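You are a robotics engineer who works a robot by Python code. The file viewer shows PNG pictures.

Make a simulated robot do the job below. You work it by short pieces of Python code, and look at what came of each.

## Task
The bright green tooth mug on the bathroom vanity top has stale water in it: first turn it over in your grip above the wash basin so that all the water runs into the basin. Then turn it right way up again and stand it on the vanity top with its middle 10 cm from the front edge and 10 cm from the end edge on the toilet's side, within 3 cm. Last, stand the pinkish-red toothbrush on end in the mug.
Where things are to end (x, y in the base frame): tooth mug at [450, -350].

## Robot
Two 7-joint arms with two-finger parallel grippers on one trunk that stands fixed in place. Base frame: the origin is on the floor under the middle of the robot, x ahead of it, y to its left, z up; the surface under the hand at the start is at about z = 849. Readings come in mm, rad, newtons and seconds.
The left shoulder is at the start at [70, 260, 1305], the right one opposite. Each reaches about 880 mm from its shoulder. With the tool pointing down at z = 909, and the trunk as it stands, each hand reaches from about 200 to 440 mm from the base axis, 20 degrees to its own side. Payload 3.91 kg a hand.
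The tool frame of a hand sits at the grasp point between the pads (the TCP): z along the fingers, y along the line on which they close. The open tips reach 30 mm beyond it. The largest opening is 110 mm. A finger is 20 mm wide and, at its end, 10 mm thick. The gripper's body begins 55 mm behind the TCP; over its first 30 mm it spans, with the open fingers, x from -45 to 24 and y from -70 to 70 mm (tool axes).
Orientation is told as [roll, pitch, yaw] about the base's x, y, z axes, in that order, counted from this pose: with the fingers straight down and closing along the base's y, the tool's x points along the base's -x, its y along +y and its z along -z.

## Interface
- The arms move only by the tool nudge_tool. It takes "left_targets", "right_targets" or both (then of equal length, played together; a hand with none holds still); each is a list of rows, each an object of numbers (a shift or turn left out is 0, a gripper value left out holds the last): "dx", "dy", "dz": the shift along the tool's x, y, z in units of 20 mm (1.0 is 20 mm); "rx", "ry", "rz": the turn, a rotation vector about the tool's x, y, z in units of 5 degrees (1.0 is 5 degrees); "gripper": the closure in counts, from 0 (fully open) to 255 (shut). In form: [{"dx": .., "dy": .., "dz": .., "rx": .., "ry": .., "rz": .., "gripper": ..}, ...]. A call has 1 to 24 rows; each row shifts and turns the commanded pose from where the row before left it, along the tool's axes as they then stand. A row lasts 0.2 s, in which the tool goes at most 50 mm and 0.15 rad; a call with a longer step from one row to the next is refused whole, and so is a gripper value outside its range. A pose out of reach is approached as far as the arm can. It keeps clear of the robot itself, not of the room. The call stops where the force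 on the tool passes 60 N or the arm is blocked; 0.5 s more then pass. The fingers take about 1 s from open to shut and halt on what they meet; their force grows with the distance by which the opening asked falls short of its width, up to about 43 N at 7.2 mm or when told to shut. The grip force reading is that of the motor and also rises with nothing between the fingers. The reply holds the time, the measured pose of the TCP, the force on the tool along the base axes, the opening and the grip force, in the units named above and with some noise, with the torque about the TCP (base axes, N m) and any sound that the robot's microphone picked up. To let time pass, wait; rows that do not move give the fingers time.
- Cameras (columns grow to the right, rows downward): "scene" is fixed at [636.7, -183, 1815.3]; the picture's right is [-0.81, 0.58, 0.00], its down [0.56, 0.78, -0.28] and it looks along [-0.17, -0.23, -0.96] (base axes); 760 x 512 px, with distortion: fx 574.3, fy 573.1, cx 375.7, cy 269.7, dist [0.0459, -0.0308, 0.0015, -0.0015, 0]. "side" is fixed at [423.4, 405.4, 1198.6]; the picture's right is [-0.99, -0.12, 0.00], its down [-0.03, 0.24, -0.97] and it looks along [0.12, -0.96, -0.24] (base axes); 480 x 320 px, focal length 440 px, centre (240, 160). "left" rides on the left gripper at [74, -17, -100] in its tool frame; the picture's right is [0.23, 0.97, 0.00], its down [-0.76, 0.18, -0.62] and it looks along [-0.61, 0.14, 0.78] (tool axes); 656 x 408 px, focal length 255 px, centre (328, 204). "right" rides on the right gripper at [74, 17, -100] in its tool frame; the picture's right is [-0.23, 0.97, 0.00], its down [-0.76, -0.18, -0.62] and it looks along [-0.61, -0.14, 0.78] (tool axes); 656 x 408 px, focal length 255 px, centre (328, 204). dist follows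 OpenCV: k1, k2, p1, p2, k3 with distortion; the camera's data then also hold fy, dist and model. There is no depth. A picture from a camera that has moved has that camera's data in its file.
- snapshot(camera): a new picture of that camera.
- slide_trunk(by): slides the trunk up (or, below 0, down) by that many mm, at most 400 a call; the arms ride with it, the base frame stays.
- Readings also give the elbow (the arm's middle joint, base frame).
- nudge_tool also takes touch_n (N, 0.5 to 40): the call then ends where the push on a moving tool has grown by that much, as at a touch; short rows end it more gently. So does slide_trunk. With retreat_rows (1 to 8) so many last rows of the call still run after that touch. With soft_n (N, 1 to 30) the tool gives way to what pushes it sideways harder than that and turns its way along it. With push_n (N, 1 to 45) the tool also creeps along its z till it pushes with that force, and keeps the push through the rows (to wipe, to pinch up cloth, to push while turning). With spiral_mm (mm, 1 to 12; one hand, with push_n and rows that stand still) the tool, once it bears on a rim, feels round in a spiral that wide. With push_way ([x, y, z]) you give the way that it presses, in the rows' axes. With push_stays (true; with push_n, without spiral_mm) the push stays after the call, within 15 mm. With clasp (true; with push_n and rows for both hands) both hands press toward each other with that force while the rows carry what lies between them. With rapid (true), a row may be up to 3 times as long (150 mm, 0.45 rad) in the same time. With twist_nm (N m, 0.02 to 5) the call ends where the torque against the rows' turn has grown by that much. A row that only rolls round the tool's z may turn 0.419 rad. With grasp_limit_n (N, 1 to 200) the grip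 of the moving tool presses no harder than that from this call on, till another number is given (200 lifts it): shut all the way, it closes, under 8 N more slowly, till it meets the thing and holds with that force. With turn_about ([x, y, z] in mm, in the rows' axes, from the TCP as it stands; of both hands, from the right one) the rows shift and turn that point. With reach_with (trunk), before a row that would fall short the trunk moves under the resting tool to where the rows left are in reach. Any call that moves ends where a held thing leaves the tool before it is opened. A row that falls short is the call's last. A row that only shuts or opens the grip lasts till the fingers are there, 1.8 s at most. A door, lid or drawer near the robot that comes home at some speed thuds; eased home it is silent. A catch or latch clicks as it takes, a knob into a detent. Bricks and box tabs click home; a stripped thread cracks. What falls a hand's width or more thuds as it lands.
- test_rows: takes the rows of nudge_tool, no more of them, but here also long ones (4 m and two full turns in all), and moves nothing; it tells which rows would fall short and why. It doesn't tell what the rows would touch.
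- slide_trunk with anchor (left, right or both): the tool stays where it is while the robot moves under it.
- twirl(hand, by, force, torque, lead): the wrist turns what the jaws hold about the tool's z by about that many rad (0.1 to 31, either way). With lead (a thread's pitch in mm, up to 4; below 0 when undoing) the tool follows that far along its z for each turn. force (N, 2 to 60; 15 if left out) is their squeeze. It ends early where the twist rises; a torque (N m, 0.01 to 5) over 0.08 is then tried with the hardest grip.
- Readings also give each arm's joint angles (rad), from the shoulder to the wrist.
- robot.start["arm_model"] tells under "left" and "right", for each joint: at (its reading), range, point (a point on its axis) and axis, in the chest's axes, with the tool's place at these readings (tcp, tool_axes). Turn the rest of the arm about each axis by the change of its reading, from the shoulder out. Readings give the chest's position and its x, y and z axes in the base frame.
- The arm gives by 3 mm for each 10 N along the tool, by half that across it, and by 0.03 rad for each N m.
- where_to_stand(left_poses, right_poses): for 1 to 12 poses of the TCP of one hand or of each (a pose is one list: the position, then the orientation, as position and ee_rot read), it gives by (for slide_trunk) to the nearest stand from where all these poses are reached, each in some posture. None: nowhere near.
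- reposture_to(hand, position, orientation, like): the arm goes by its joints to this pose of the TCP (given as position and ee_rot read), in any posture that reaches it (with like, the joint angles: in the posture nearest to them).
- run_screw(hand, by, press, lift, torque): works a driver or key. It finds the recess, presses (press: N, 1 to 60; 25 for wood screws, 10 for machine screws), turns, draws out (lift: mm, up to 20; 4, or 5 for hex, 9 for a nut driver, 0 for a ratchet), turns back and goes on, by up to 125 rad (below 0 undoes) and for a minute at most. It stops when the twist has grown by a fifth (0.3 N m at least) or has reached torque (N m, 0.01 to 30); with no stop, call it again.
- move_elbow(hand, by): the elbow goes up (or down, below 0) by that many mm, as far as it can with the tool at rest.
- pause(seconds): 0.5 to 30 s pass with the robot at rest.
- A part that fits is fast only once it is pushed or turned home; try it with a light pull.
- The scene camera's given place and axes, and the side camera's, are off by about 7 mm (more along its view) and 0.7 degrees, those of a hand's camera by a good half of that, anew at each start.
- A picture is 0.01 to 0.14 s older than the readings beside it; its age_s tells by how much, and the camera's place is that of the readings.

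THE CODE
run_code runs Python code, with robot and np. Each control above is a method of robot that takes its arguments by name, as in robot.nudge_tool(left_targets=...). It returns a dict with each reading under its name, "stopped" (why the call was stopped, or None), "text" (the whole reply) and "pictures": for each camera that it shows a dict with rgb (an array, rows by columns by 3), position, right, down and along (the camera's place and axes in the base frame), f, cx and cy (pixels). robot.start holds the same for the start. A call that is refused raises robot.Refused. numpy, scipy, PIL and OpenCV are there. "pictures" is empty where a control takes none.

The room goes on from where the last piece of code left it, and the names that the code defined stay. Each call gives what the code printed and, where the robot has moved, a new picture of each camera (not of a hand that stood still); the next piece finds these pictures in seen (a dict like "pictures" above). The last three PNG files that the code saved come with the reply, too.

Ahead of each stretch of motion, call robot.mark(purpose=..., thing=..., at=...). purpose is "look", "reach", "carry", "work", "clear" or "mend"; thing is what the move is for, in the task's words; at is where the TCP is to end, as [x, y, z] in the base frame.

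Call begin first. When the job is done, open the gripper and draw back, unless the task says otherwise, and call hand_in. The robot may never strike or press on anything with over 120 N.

Request:
begin()

```text
The code runs in /workdir/runs/start0.
time_s: 0.0
left_position: [522.5, -77.0, 1155.4]
left_ee_rot: [0.0, 0.0, 0.0]
left_force: [-0.8, -0.8, -0.1]
left_moment: [0.01, 0.01, -0.02]
left_finger_gap: 110.0
left_finger_force: 0.0
left_joint angles: [2.229, -0.332, -2.309, 1.358, -0.695, 0.789, -2.899]
left_elbow: [361.9, 114.5, 1504.5]
right_position: [397.4, -492.9, 1129.4]
right_ee_rot: [-0.001, 0.001, 0.0]
right_force: [0.3, 0.7, -0.3]
right_moment: [0.02, -0.03, 0.02]
right_finger_gap: 109.8
right_finger_force: 0.1
right_joint angles: [-0.426, 2.171, 0.201, 2.07, -1.049, 0.337, 2.353]
right_elbow: [187.6, -567.6, 1492.5]
trunk travel left (down, up): [-815.0, 125.0]
chest position: [0.5, -0.7, 1305.7]
chest axes: [[1.0, 0.0, -0.0002], [0.0, 1.0, 0.0003], [0.0002, -0.0003, 1.0]]
at 0 s; pictures: scene, right, left, side
```

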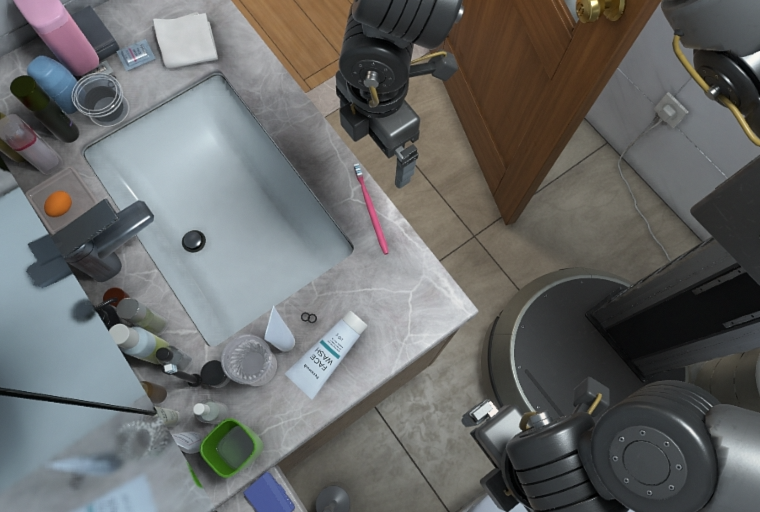

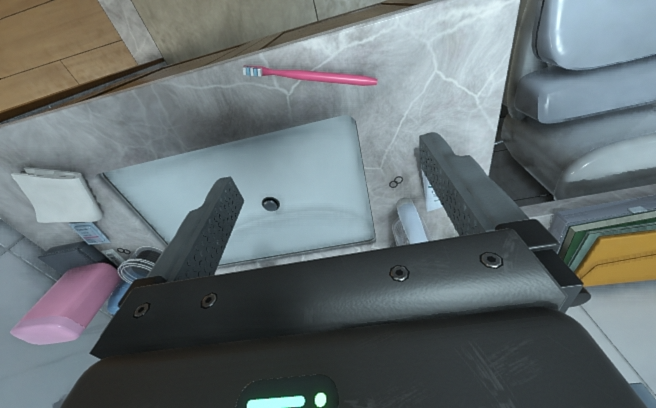

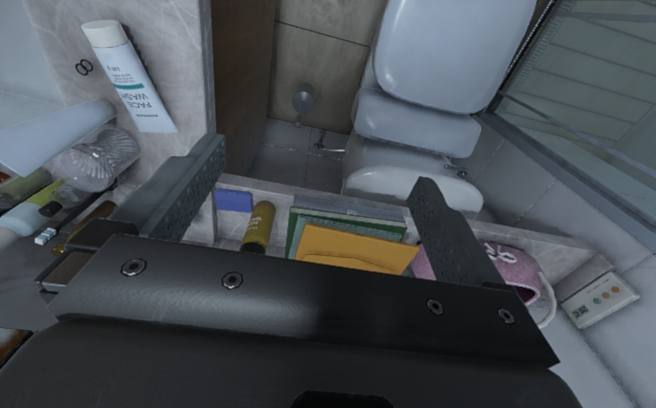

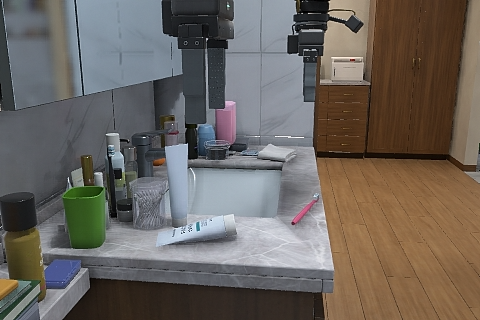

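```python
from PIL import Image
import cv2, json
S=robot.start
print(S.keys())
for k,p in S['pictures'].items():
    print(k,{a:b for a,b in p.items() if a!='rgb'})
print(S['arm_model'])
def save(rgb,name,box=None,s=3):
    im=Image.fromarray(np.asarray(rgb).astype(np.uint8))
    if box: im=im.crop(box)
    im=im.resize((int(im.width*s),int(im.height*s)),Image.BICUBIC); im.save(name)
save(S['pictures']['scene']['rgb'],'a.png',(100,270,400,512),4)
save(S['pictures']['side']['rgb'],'b.png',(0,80,360,320),4)
save(S['pictures']['scene']['rgb'],'c.png',None,2)
```

```text
dict_keys(['stopped', 'text', 'time_s', 'left_position', 'left_ee_rot', 'left_force', 'left_moment', 'left_finger_gap', 'left_finger_force', 'left_joint angles', 'left_elbow', 'right_position', 'right_ee_rot', 'right_force', 'right_moment', 'right_finger_gap', 'right_finger_force', 'right_joint angles', 'right_elbow', 'trunk travel left (down, up)', 'chest position', 'chest axes', 'pictures', 'arm_model'])
scene {'position': array([ 636.7, -183. , 1815.3]), 'right': array([-0.8141,  0.5807,  0.    ]), 'down': array([ 0.5568,  0.7805, -0.2843]), 'along': array([-0.1651, -0.2314, -0.9587]), 'f': 574.3, 'cx': 375.7, 'cy': 269.7, 'fy': 573.1, 'dist': array([ 0.0459, -0.0308,  0.0015, -0.0015,  0.    ]), 'model': 'radial', 'age_s': 0.042}
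right {'position': array([ 322.7, -476.1, 1229. ]), 'right': array([2.291e-01, 9.734e-01, 7.000e-04]), 'down': array([ 0.7611, -0.1796,  0.6233]), 'along': array([ 0.6068, -0.1423, -0.782 ]), 'f': 254.6, 'cx': 328.0, 'cy': 204.0, 'age_s': 0.044}
left {'position': array([ 448.4,  -94.8, 1253. ]), 'right': array([-2.270e-01,  9.739e-01, -9.000e-04]), 'down': array([0.7619, 0.1782, 0.6227]), 'along': array([ 0.6066,  0.1406, -0.7825]), 'f': 254.6, 'cx': 328.0, 'cy': 204.0, 'age_s': 0.025}
side {'position': array([ 423.4,  405.4, 1198.6]), 'right': array([-0.9922, -0.1248,  0.    ]), 'down': array([-0.0305,  0.2428, -0.9696]), 'along': array([ 0.121 , -0.962 , -0.2447]), 'f': 439.6, 'cx': 240.0, 'cy': 160.0, 'age_s': 0.025}
{'left': {'at': [2.22809, -0.33109, -2.30959, 1.35752, -0.69499, 0.78819, -2.89882], 'range': [[-1.15192, 2.96706], [-0.40143, 2.56563], [-2.56563, 2.56563], [0.03491, 2.51327], [-1.46608, 1.46608], [-2.00713, 2.00713], [-3.00197, 3.00197]], 'point': [[69.8, 188.2, 0.0], [69.8, 260.5, 0.0], [154.8, 223.6, 65.6], [359.9, 115.9, 197.6], [468.1, -63.9, 93.9], [521.4, -77.1, 39.2], [521.4, -77.1, -15.8]], 'axis': [[0.0, -1.0, 0.0003], [-0.6111, 0.0002, 0.7916], [-0.7486, 0.3249, -0.578], [0.6251, 0.6366, -0.4517], [-0.6848, 0.1695, -0.7088], [0.2401, 0.9707, 0.0001], [0.0004, -0.0003, 1.0]], 'slides': [False, False, False, False, False, False, False], 'tcp': [521.4, -77.1, -150.8], 'tool_axes': [[-1.0, -0.0002, 0.0004], [-0.0002, 1.0, 0.0003], [-0.0004, 0.0003, -1.0]]}, 'right': {'at': [-0.42621, 2.17136, 0.20054, 2.06996, -1.04877, 0.33615, 2.35218], 'range': [[-1.15192, 2.96706], [-0.40143, 2.56563], [-2.56563, 2.56563], [0.03491, 2.51327], [-1.46608, 1.46608], [-2.00713, 2.00713], [-3.00197, 3.00197]], 'point': [[69.8, -187.4, 0.1], [69.8, -259.8, 0.2], [96.3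, -353.4, 58.6], [187.9, -568.4, 187.1], [378.3, -474.7, 88.1], [396.3, -492.8, 14.9], [396.3, -492.8, -40.1]], 'axis': [[0.0, -1.0, 0.0003], [-0.9106, 0.0001, 0.4132], [0.2335, -0.8249, 0.5148], [0.1527, 0.554, 0.8184], [0.6647, -0.6704, 0.3298], [0.7101, 0.7041, 0.0001], [0.0001, 0.0001, -1.0]], 'slides': [False, False, False, False, False, False, False], 'tcp': [396.3, -492.8, -175.1], 'tool_axes': [[-1.0, 0.0002, -0.0001], [0.0002, 1.0, 0.0001], [0.0001, 0.0001, -1.0]]}}
at 0 s; pictures: a.png, b.png, c.png
```

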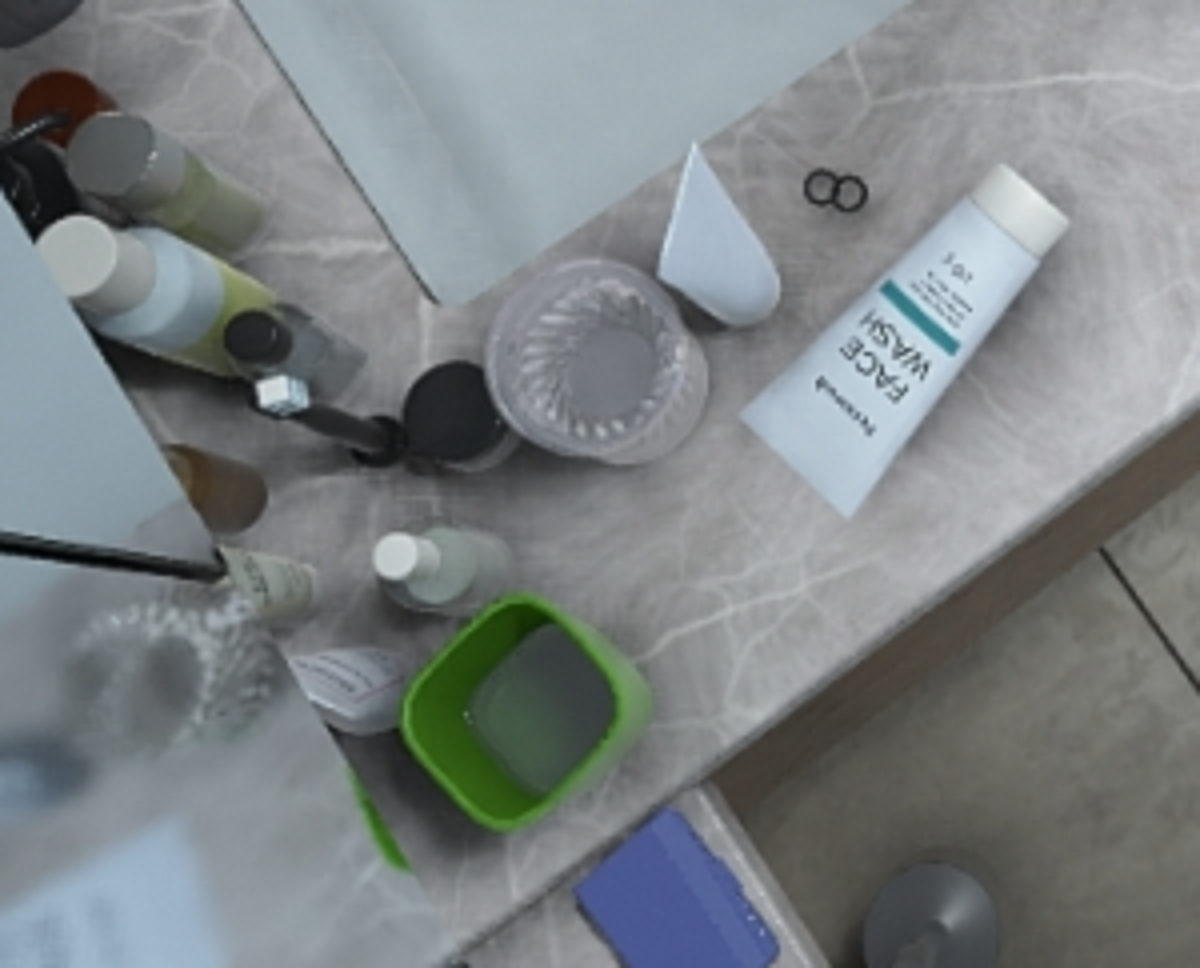

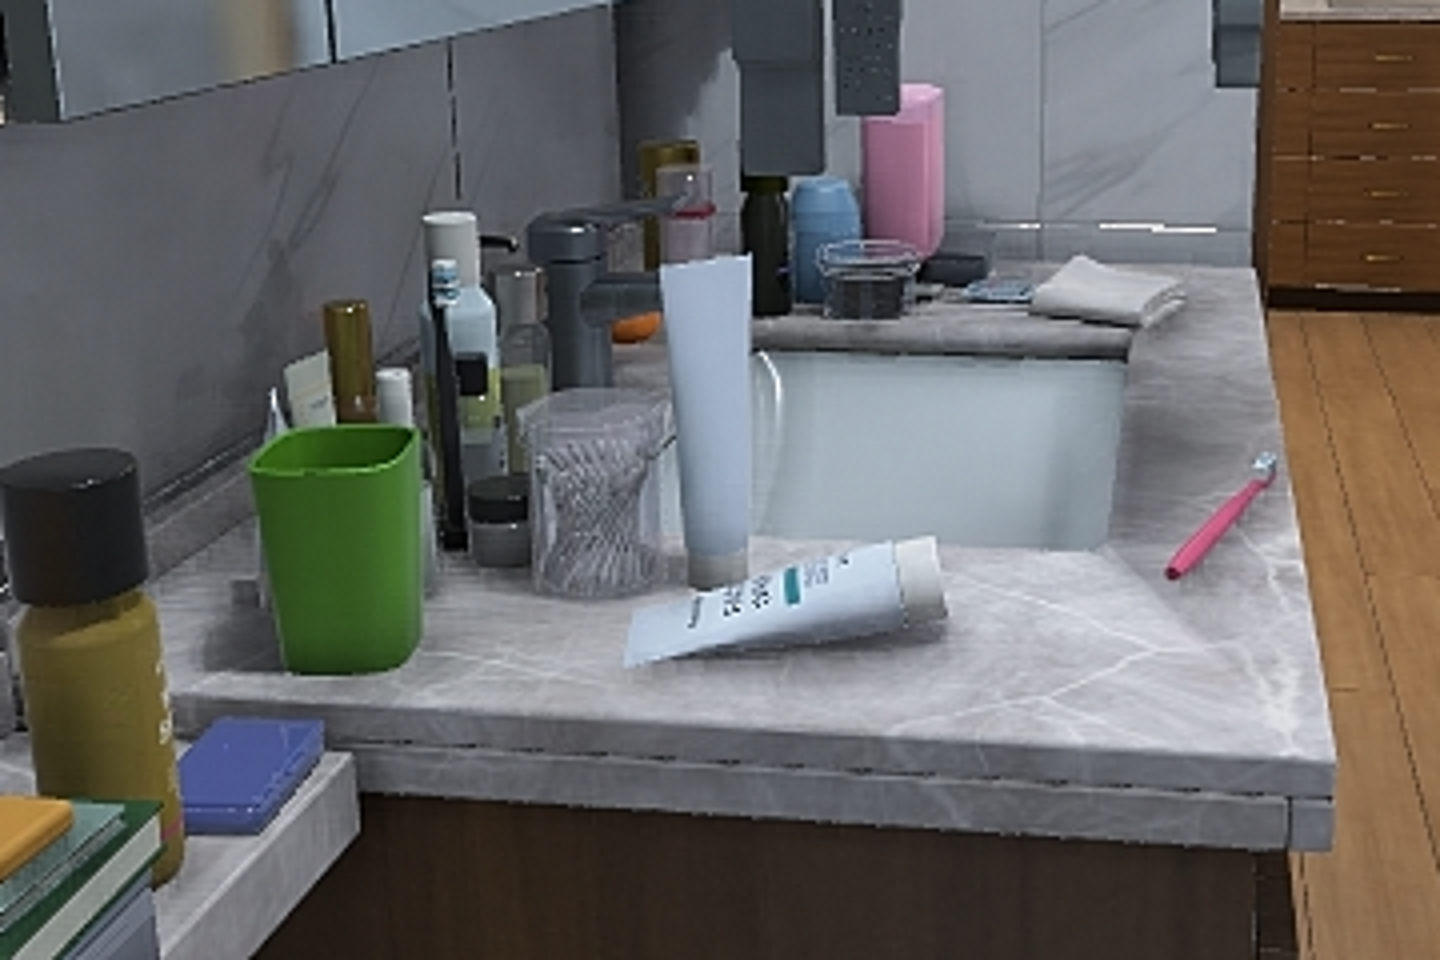

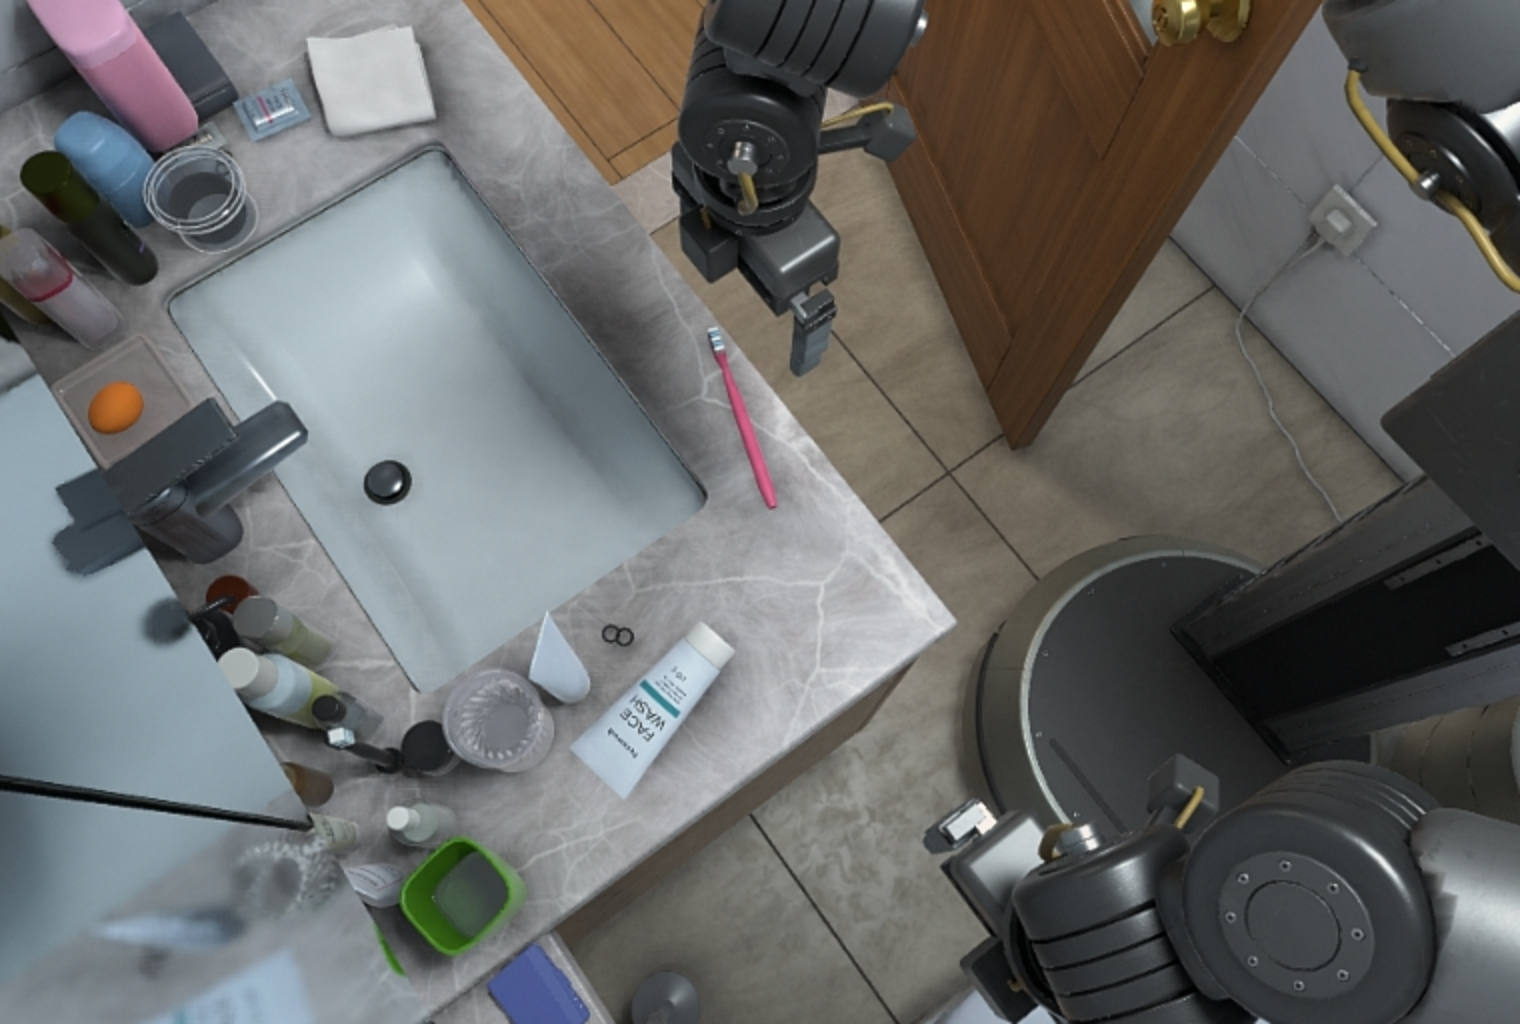

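```python
from scipy.spatial.transform import Rotation as Rot
np.set_printoptions(precision=1,suppress=True,linewidth=160)
P0=S['pictures']
def ray(c,u,v):
    if 'dist' in c and c.get('dist') is not None:
        K=np.array([[c['f'],0,c['cx']],[0,c['fy'],c['cy']],[0,0,1.]])
        x,y=cv2.undistortPoints(np.array([[[u,v]]],float),K,np.array(c['dist'],float))[0,0]
    else: x,y=(u-c['cx'])/c['f'],(v-c['cy'])/c['f']
    d=x*np.array(c['right'])+y*np.array(c['down'])+np.array(c['along'])
    return np.array(c['position'],float),d/np.linalg.norm(d)
def onz(c,u,v,z):
    o,d=ray(c,u,v); return o+d*(z-o[2])/d[2]
def proj(c,p):
    p=np.atleast_2d(np.array(p,float))-c['position']
    q=np.stack([p@c['right'],p@c['down'],p@c['along']],1)
    if 'dist' in c and c.get('dist') is not None:
        K=np.array([[c['f'],0,c['cx']],[0,c['fy'],c['cy']],[0,0,1.]])
        return cv2.projectPoints(q,np.zeros(3),np.zeros(3),K,np.array(c['dist'],float))[0][:,0]
    return np.stack([c['cx']+c['f']*q[:,0]/q[:,2],c['cy']+c['f']*q[:,1]/q[:,2]],1)
def tri(*obs):
    A=np.zeros((3,3));b=np.zeros(3);R=[]
    for c,u,v in obs:
        o,d=ray(c,u,v);M=np.eye(3)-np.outer(d,d);A+=M;b+=M@o;R.append((o,M))
    p=np.linalg.solve(A,b)
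    return p,[round(float(np.linalg.norm(M@(p-o))),1) for o,M in R]
sc,sd,lc,rc=P0['scene'],P0['side'],P0['left'],P0['right']
print('corner',onz(sc,478,311.5,849),tri((sc,478,311.5),(sd,333,270)),onz(sd,333,270,849))
print('front edge',onz(sc,232,0,849),onz(sc,350,152,849))
print('end edge',onz(sc,277,463,849),onz(sc,400,370,849))
for n,uv in dict(b1=(353,249),b2=(219,71),b3=(82,152),b4=(211,347),drain=(194,241)).items(): print(n,onz(sc,*uv,849))
print('drain',tri((sc,194,241),(rc,270.5,204)))
print('brush tail',tri((sc,386,253),(sd,293,224),(rc,377,82)),onz(sc,386,253,855),onz(rc,377,82,855),onz(sd,293,224,855))
print('brush head',tri((sc,357,165),(sd,316.5,194),(rc,244,71)),onz(sc,357,165,860),onz(rc,244,71,860))
print('rings',tri((sc,309,317.5),(rc,396,182),(lc,84,68)))
save(rc['rgb'],'a.png',None,2.3)
save(lc['rgb'],'b.png',None,2.3)
save(sd['rgb'],'c.png',None,3)
```

```text
corner [ 370.9 -253.3  849. ] (array([ 362.6, -253.7,  850. ]), [8.2, 8.2]) [ 354.1 -260.1  849. ]
front edge [  375.3 -1047.6   849. ] [ 375.9 -631.   849. ]
end edge [ 783.3 -246.4  849. ] [ 538.7 -250.6  849. ]
b1 [ 480.8 -470.9  849. ]
b2 [ 483.3 -920.9  849. ]
b3 [ 779.1 -916.1  849. ]
b4 [ 773.9 -466.4  849. ]
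drain [ 701.4 -646.6  849. ]
drain (array([ 712.8, -729.6,  678.7]), [1.2, 1.2])
brush tail (array([ 427. , -431.1,  852. ]), [10.8, 7.3, 4.4]) [ 438.7 -429.3  855. ] [ 421.8 -430.7  855. ] [ 420.7 -433.2  855. ]
brush head (array([ 372.4, -598.7,  861.7]), [11.2, 6.7, 5.4]) [ 383.5 -596.7  860. ] [ 367.2 -599.2  860. ]
rings (array([ 605.8, -416.7,  841.3]), [7.0, 4.0, 6.4])
at 0 s; pictures: a.png, b.png, c.png
```

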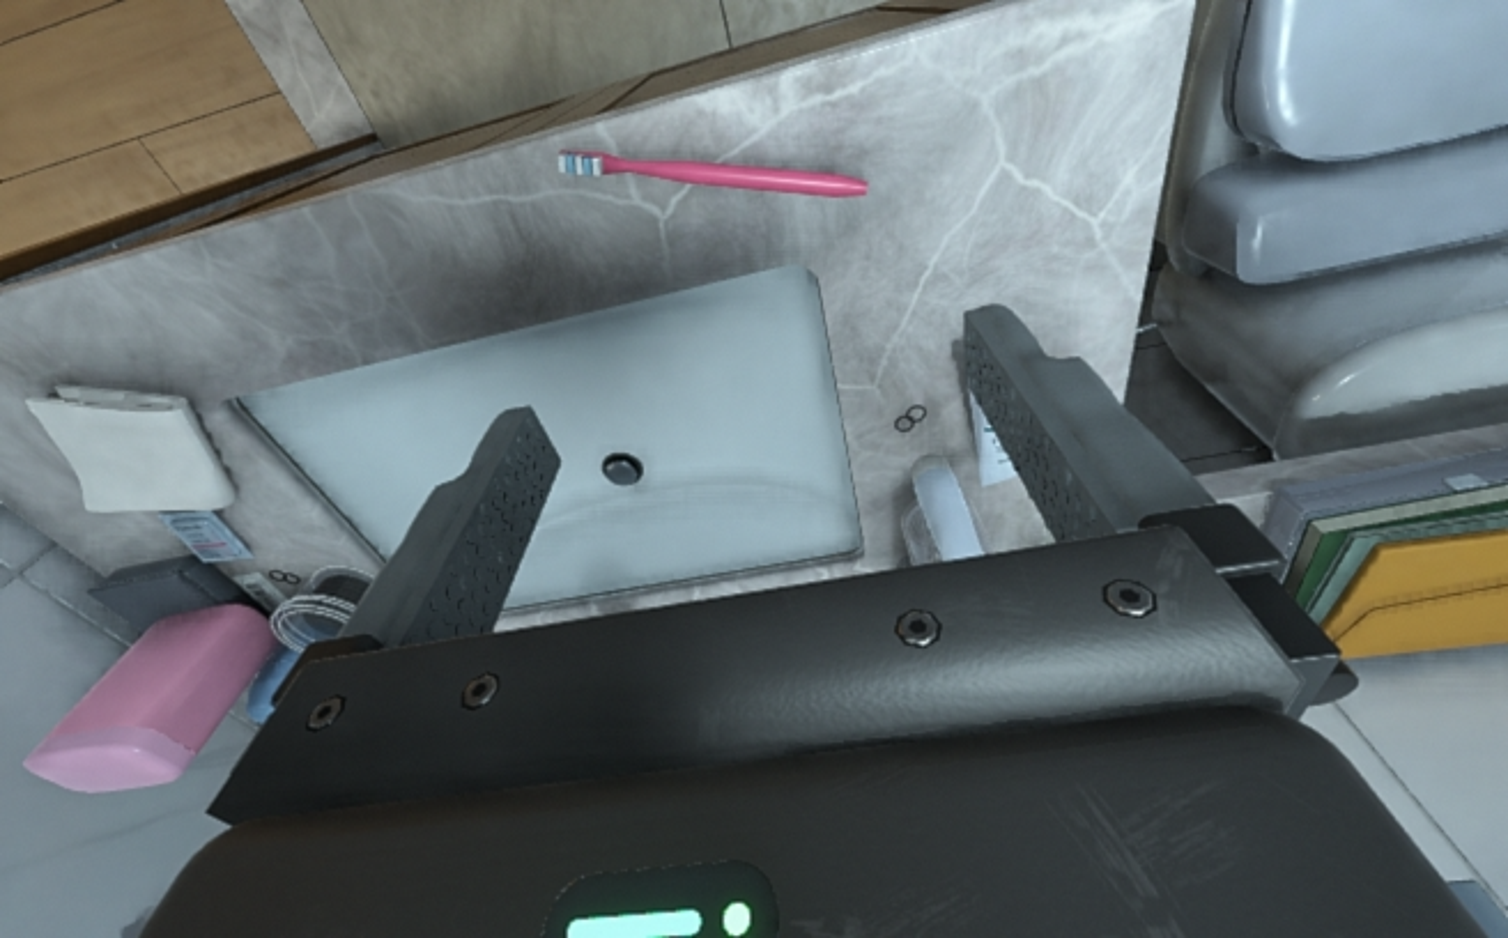

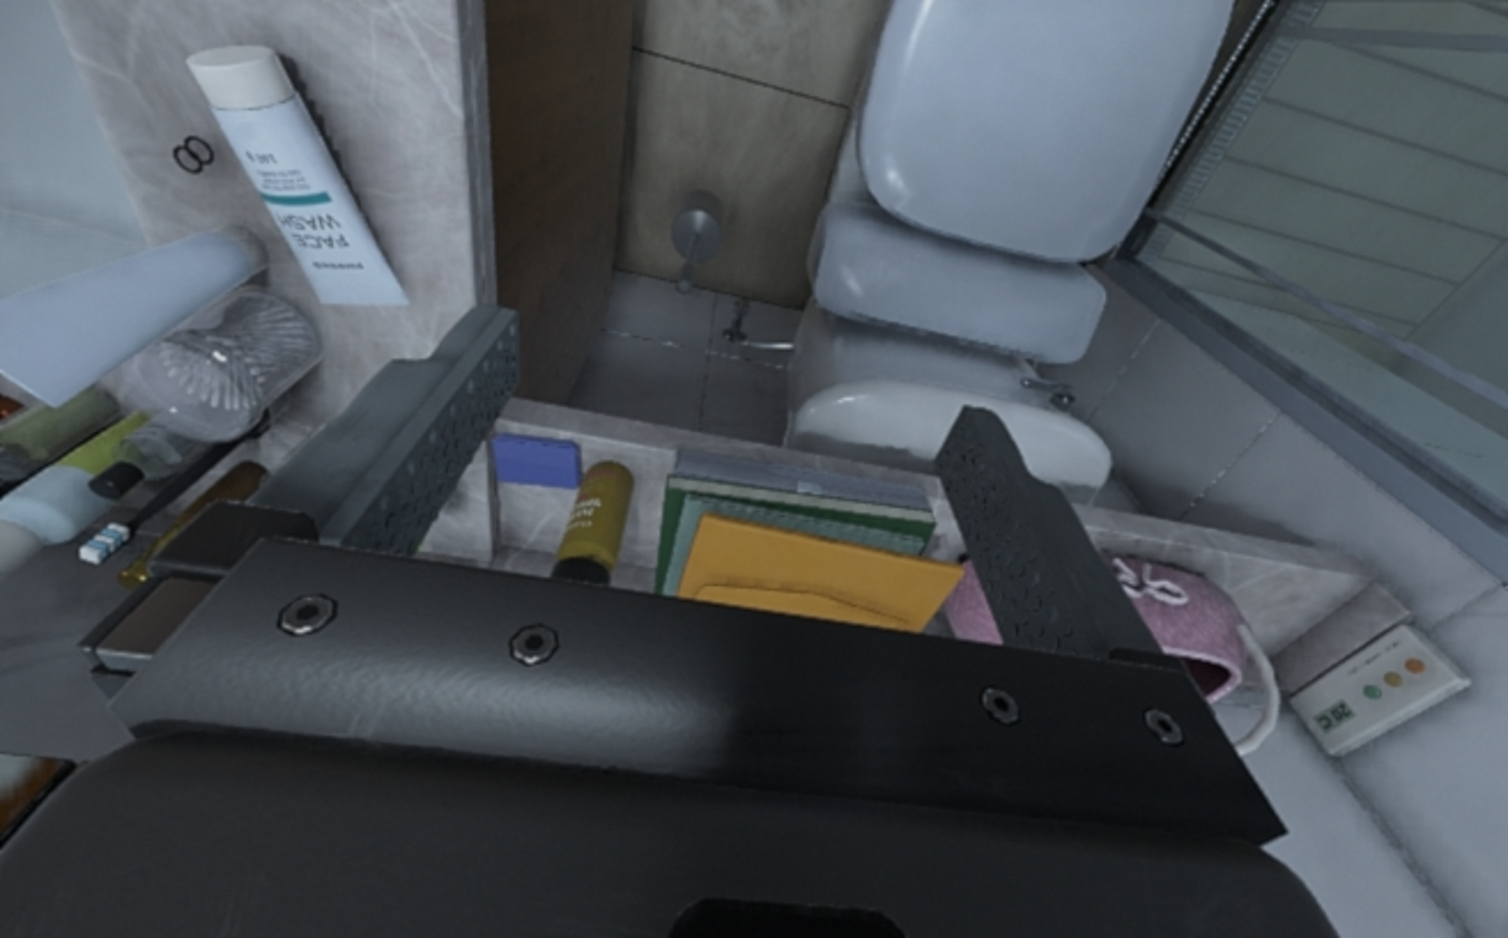

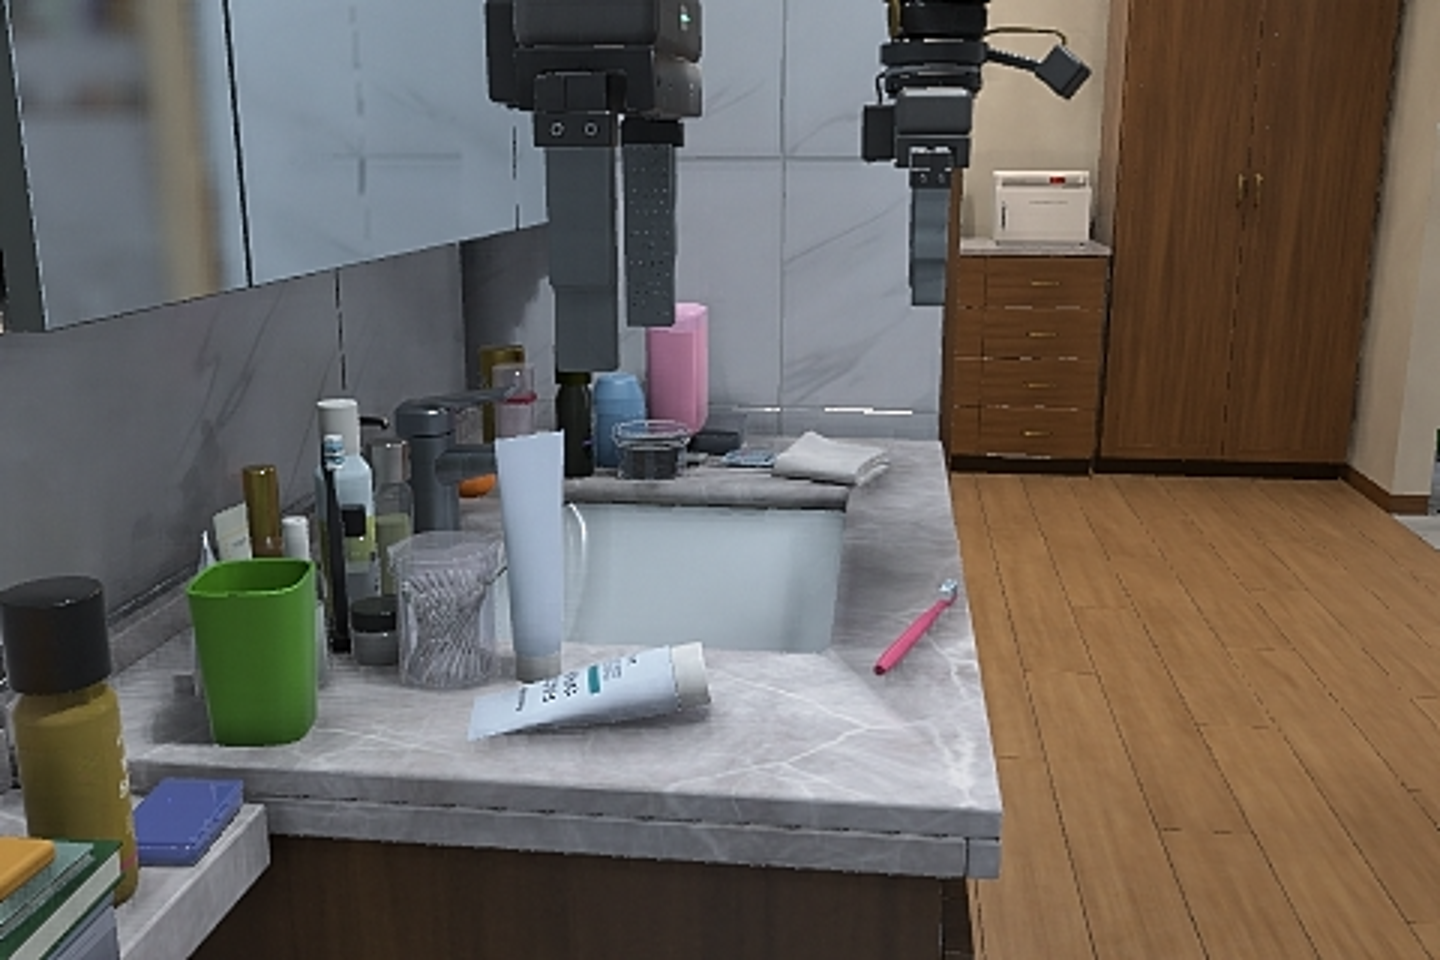

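```python
from PIL import ImageDraw
def avg(cam,n=6):
    L=[robot.snapshot(camera=cam) for i in range(n)]
    c=dict(L[-1]['pictures'][cam]); c['rgb']=np.mean([np.asarray(l['pictures'][cam]['rgb'],float) for l in L],0)
    for k in ('position','right','down','along'): c[k]=np.mean([l['pictures'][cam][k] for l in L],0)
    return c
sc,sd,lc,rc=[avg(k) for k in ('scene','side','left','right')]
def zoom(c,box,s,step=10,pts=None,lines=None):
    im=Image.fromarray(np.clip(np.asarray(c['rgb']),0,255).astype(np.uint8)).crop(box)
    im=im.resize((int(im.width*s),int(im.height*s)),Image.BICUBIC);d=ImageDraw.Draw(im)
    for u in range((box[0]//step+1)*step,box[2],step):
        x=(u+.5-box[0])*s; d.line([(x,0),(x,8)],fill=(255,255,0)); d.text((x-8,9),str(u),fill=(255,255,0))
    for v in range((box[1]//step+1)*step,box[3],step):
        y=(v+.5-box[1])*s; d.line([(0,y),(8,y)],fill=(255,255,0)); d.text((10,y-5),str(v),fill=(255,255,0))
        for u in range((box[0]//step+1)*step,box[2],step):
            x=(u+.5-box[0])*s; d.point([(x,y),(x+1,y),(x,y+1),(x+1,y+1)],fill=(255,255,0))
    if pts is not None:
        for u,v in proj(c,pts):
            x,y=(u+.5-box[0])*s,(v+.5-box[1])*s; d.ellipse([x-2,y-2,x+2,y+2],outline=(255,0,0))
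    if lines is not None:
        for L in lines:
            d.line([((u+.5-box[0])*s,(v+.5-box[1])*s) for u,v in proj(c,L)],fill=(255,0,0))
    return im
zoom(sc,(140,290,380,500),6).save('a.png')
zoom(sd,(0,120,250,300),6).save('b.png')
zoom(lc,(0,0,260,260),5).save('c.png')
```

```text
at 0 s; pictures: a.png, b.png, c.png
```

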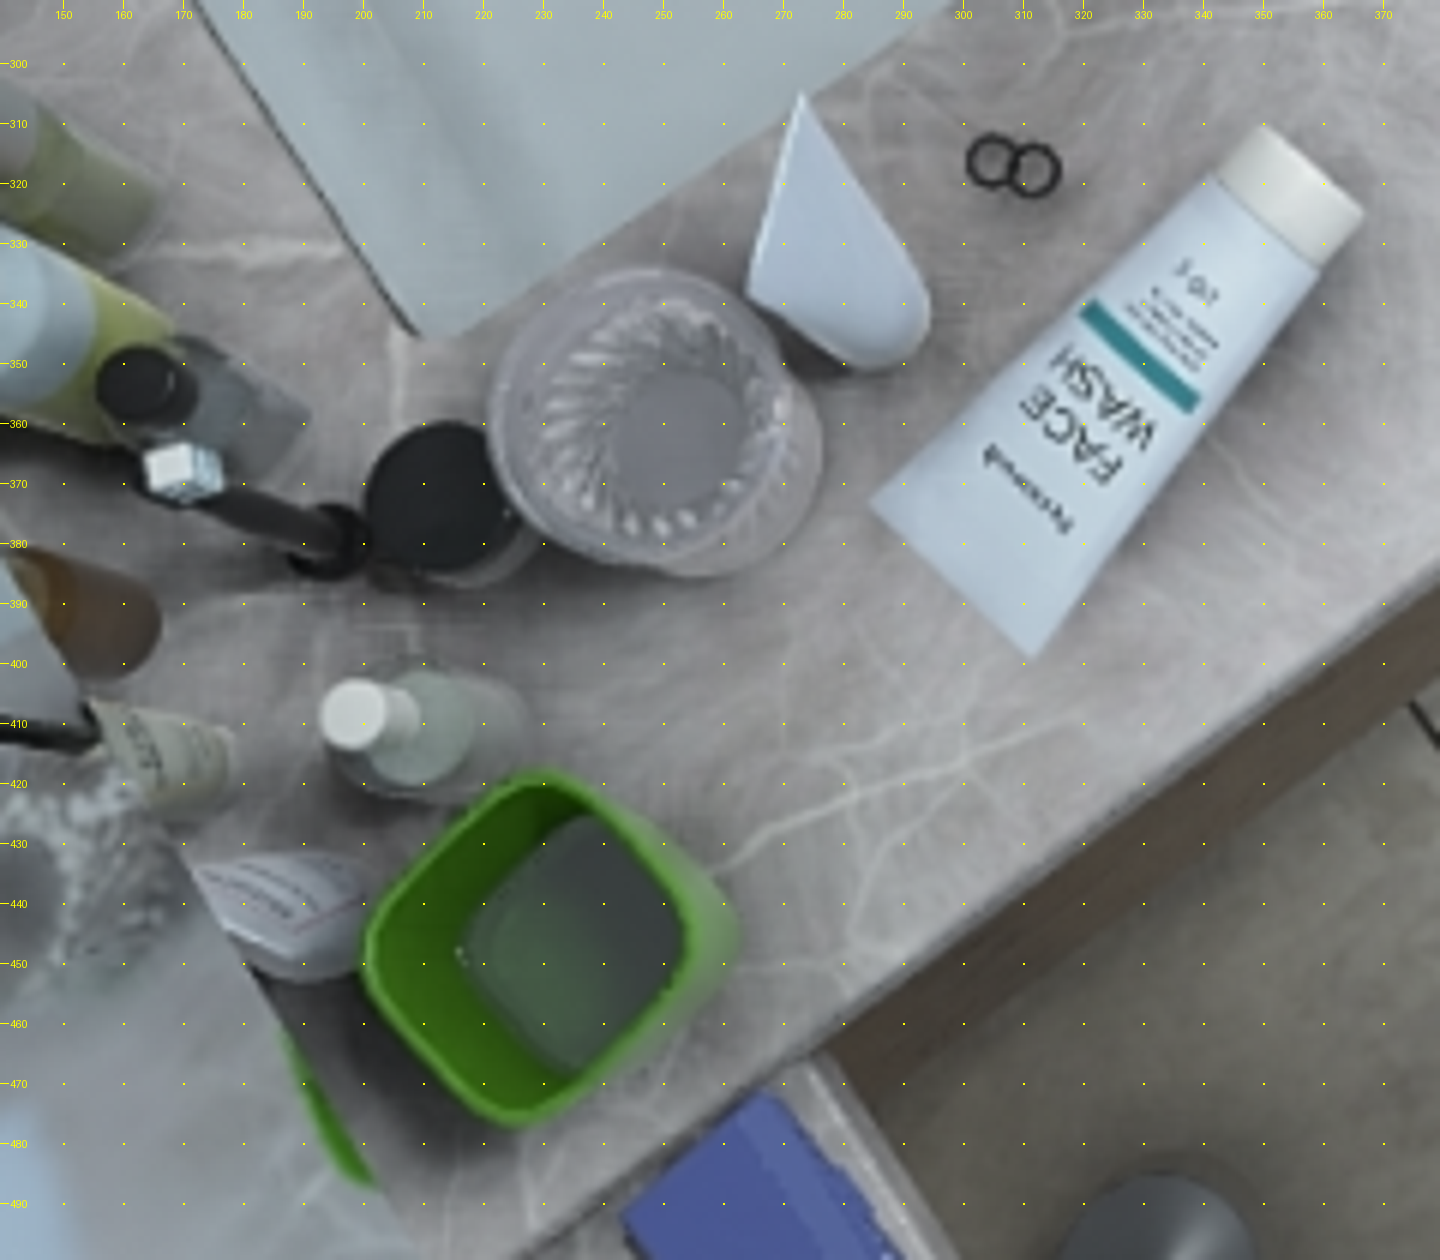

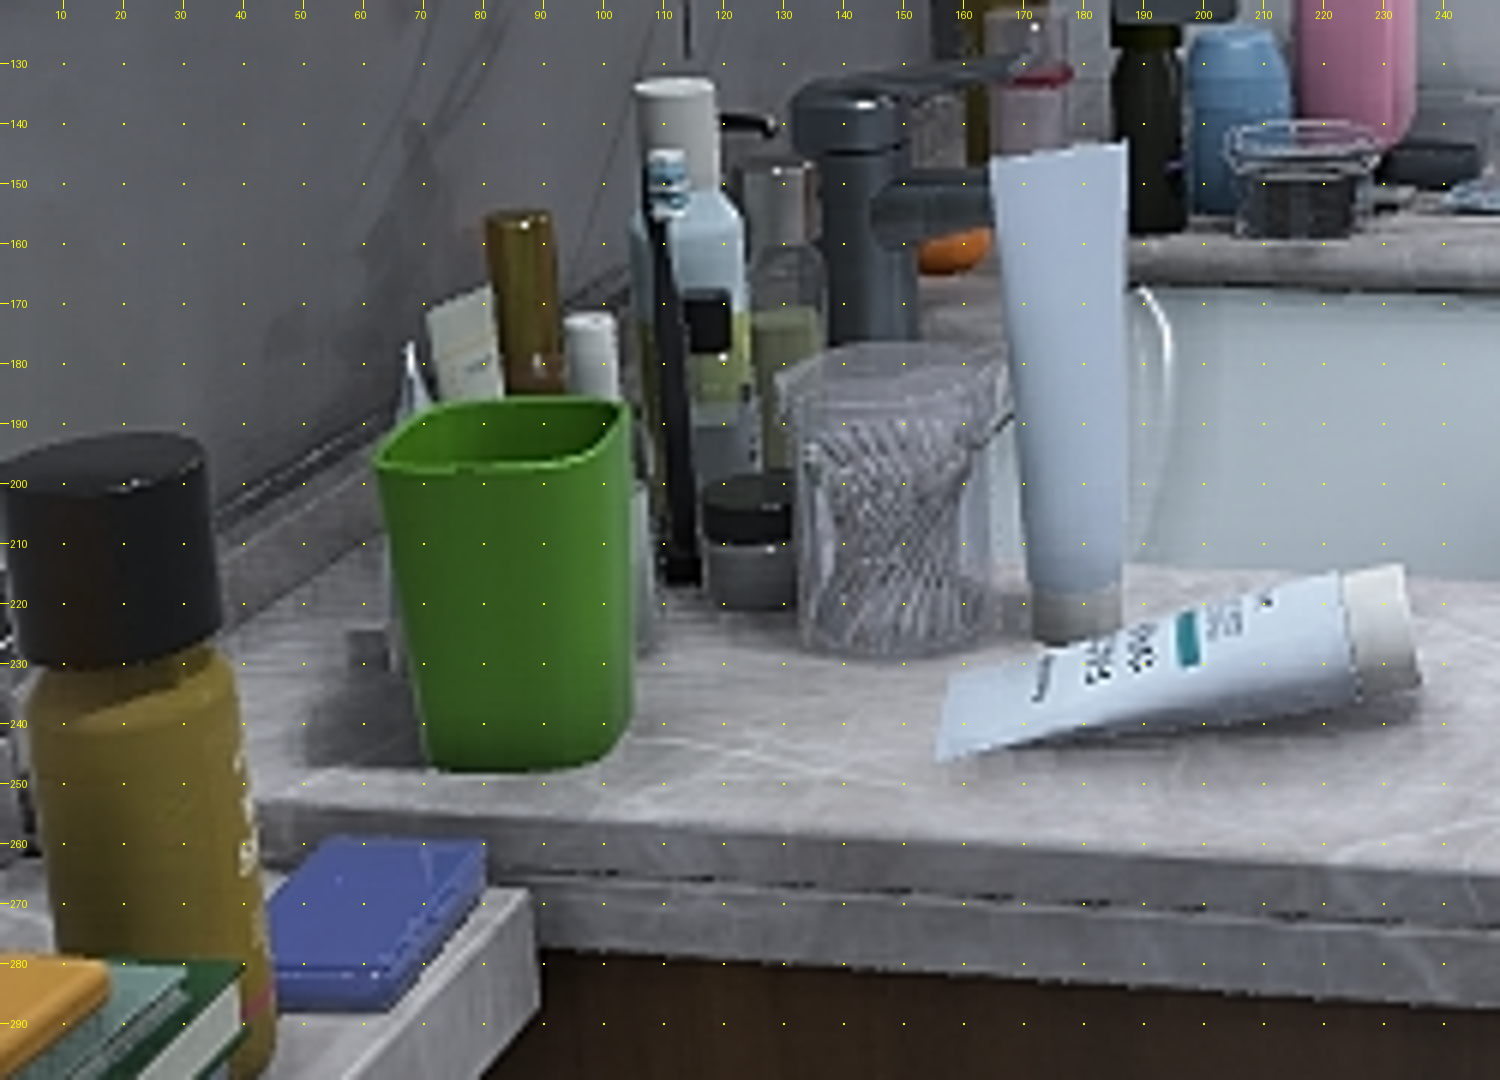

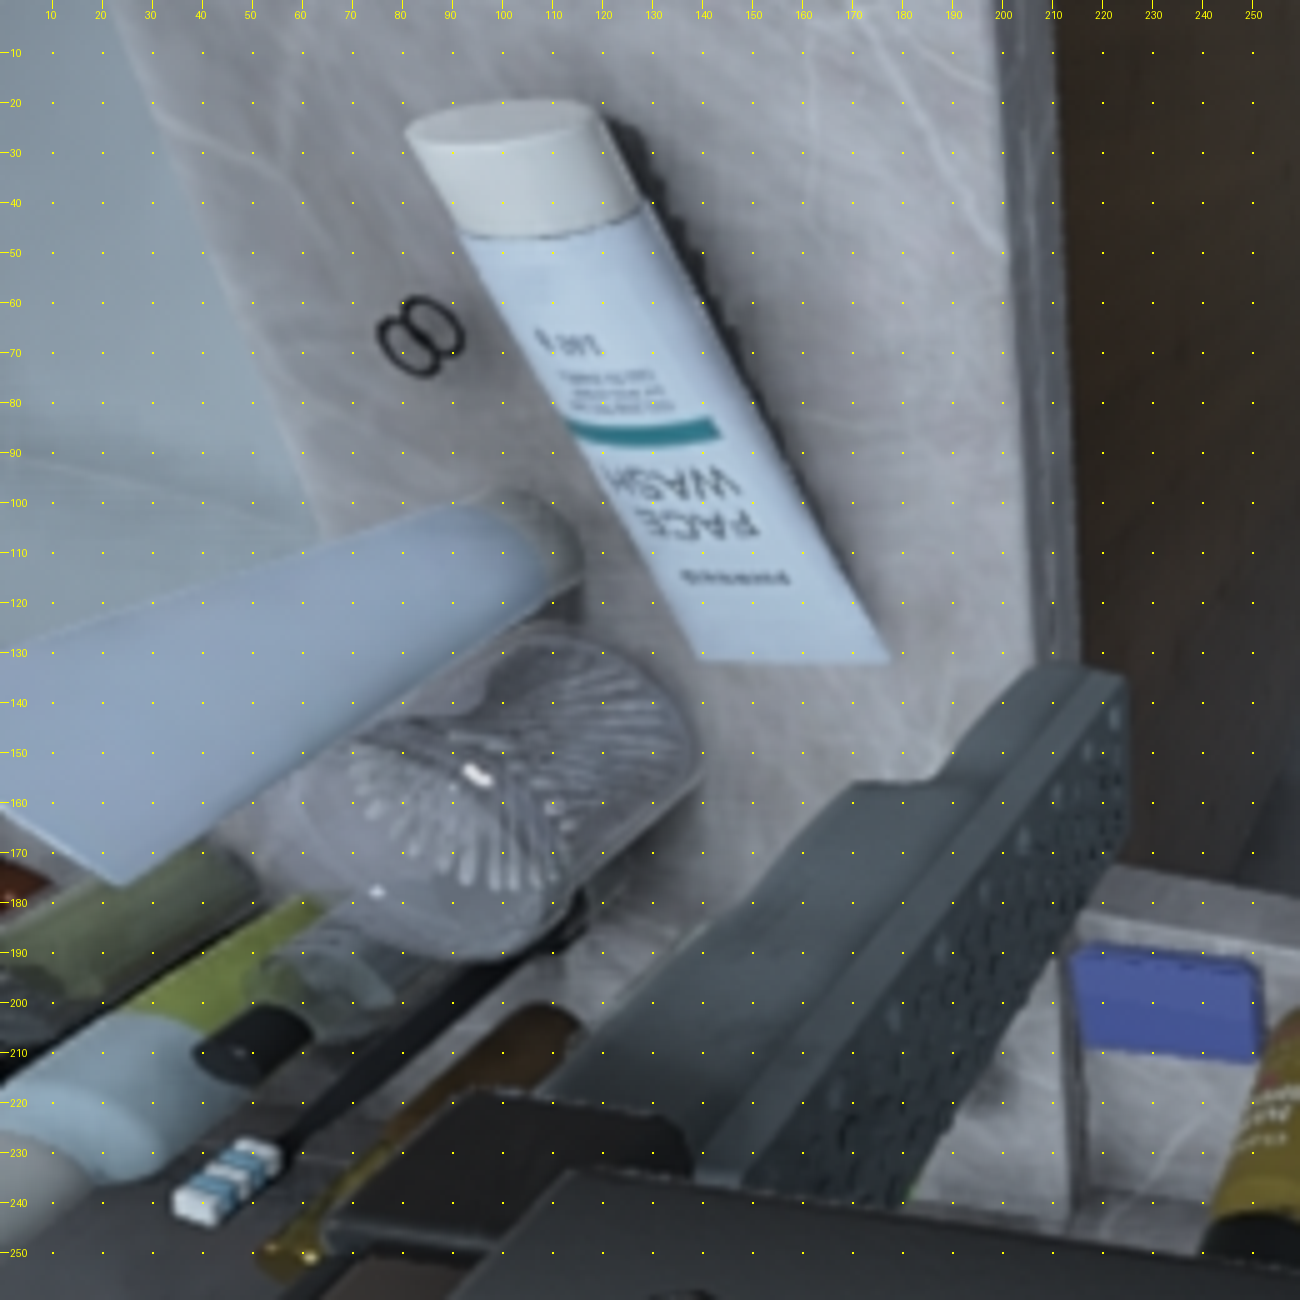

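```python
zoom(sc,(320,110,500,340),6).save('a.png')
zoom(sd,(150,0,370,300),5).save('b.png')
zoom(rc,(200,0,540,260),4.5).save('c.png')
```

```text
at 0 s; pictures: a.png, b.png, c.png
```

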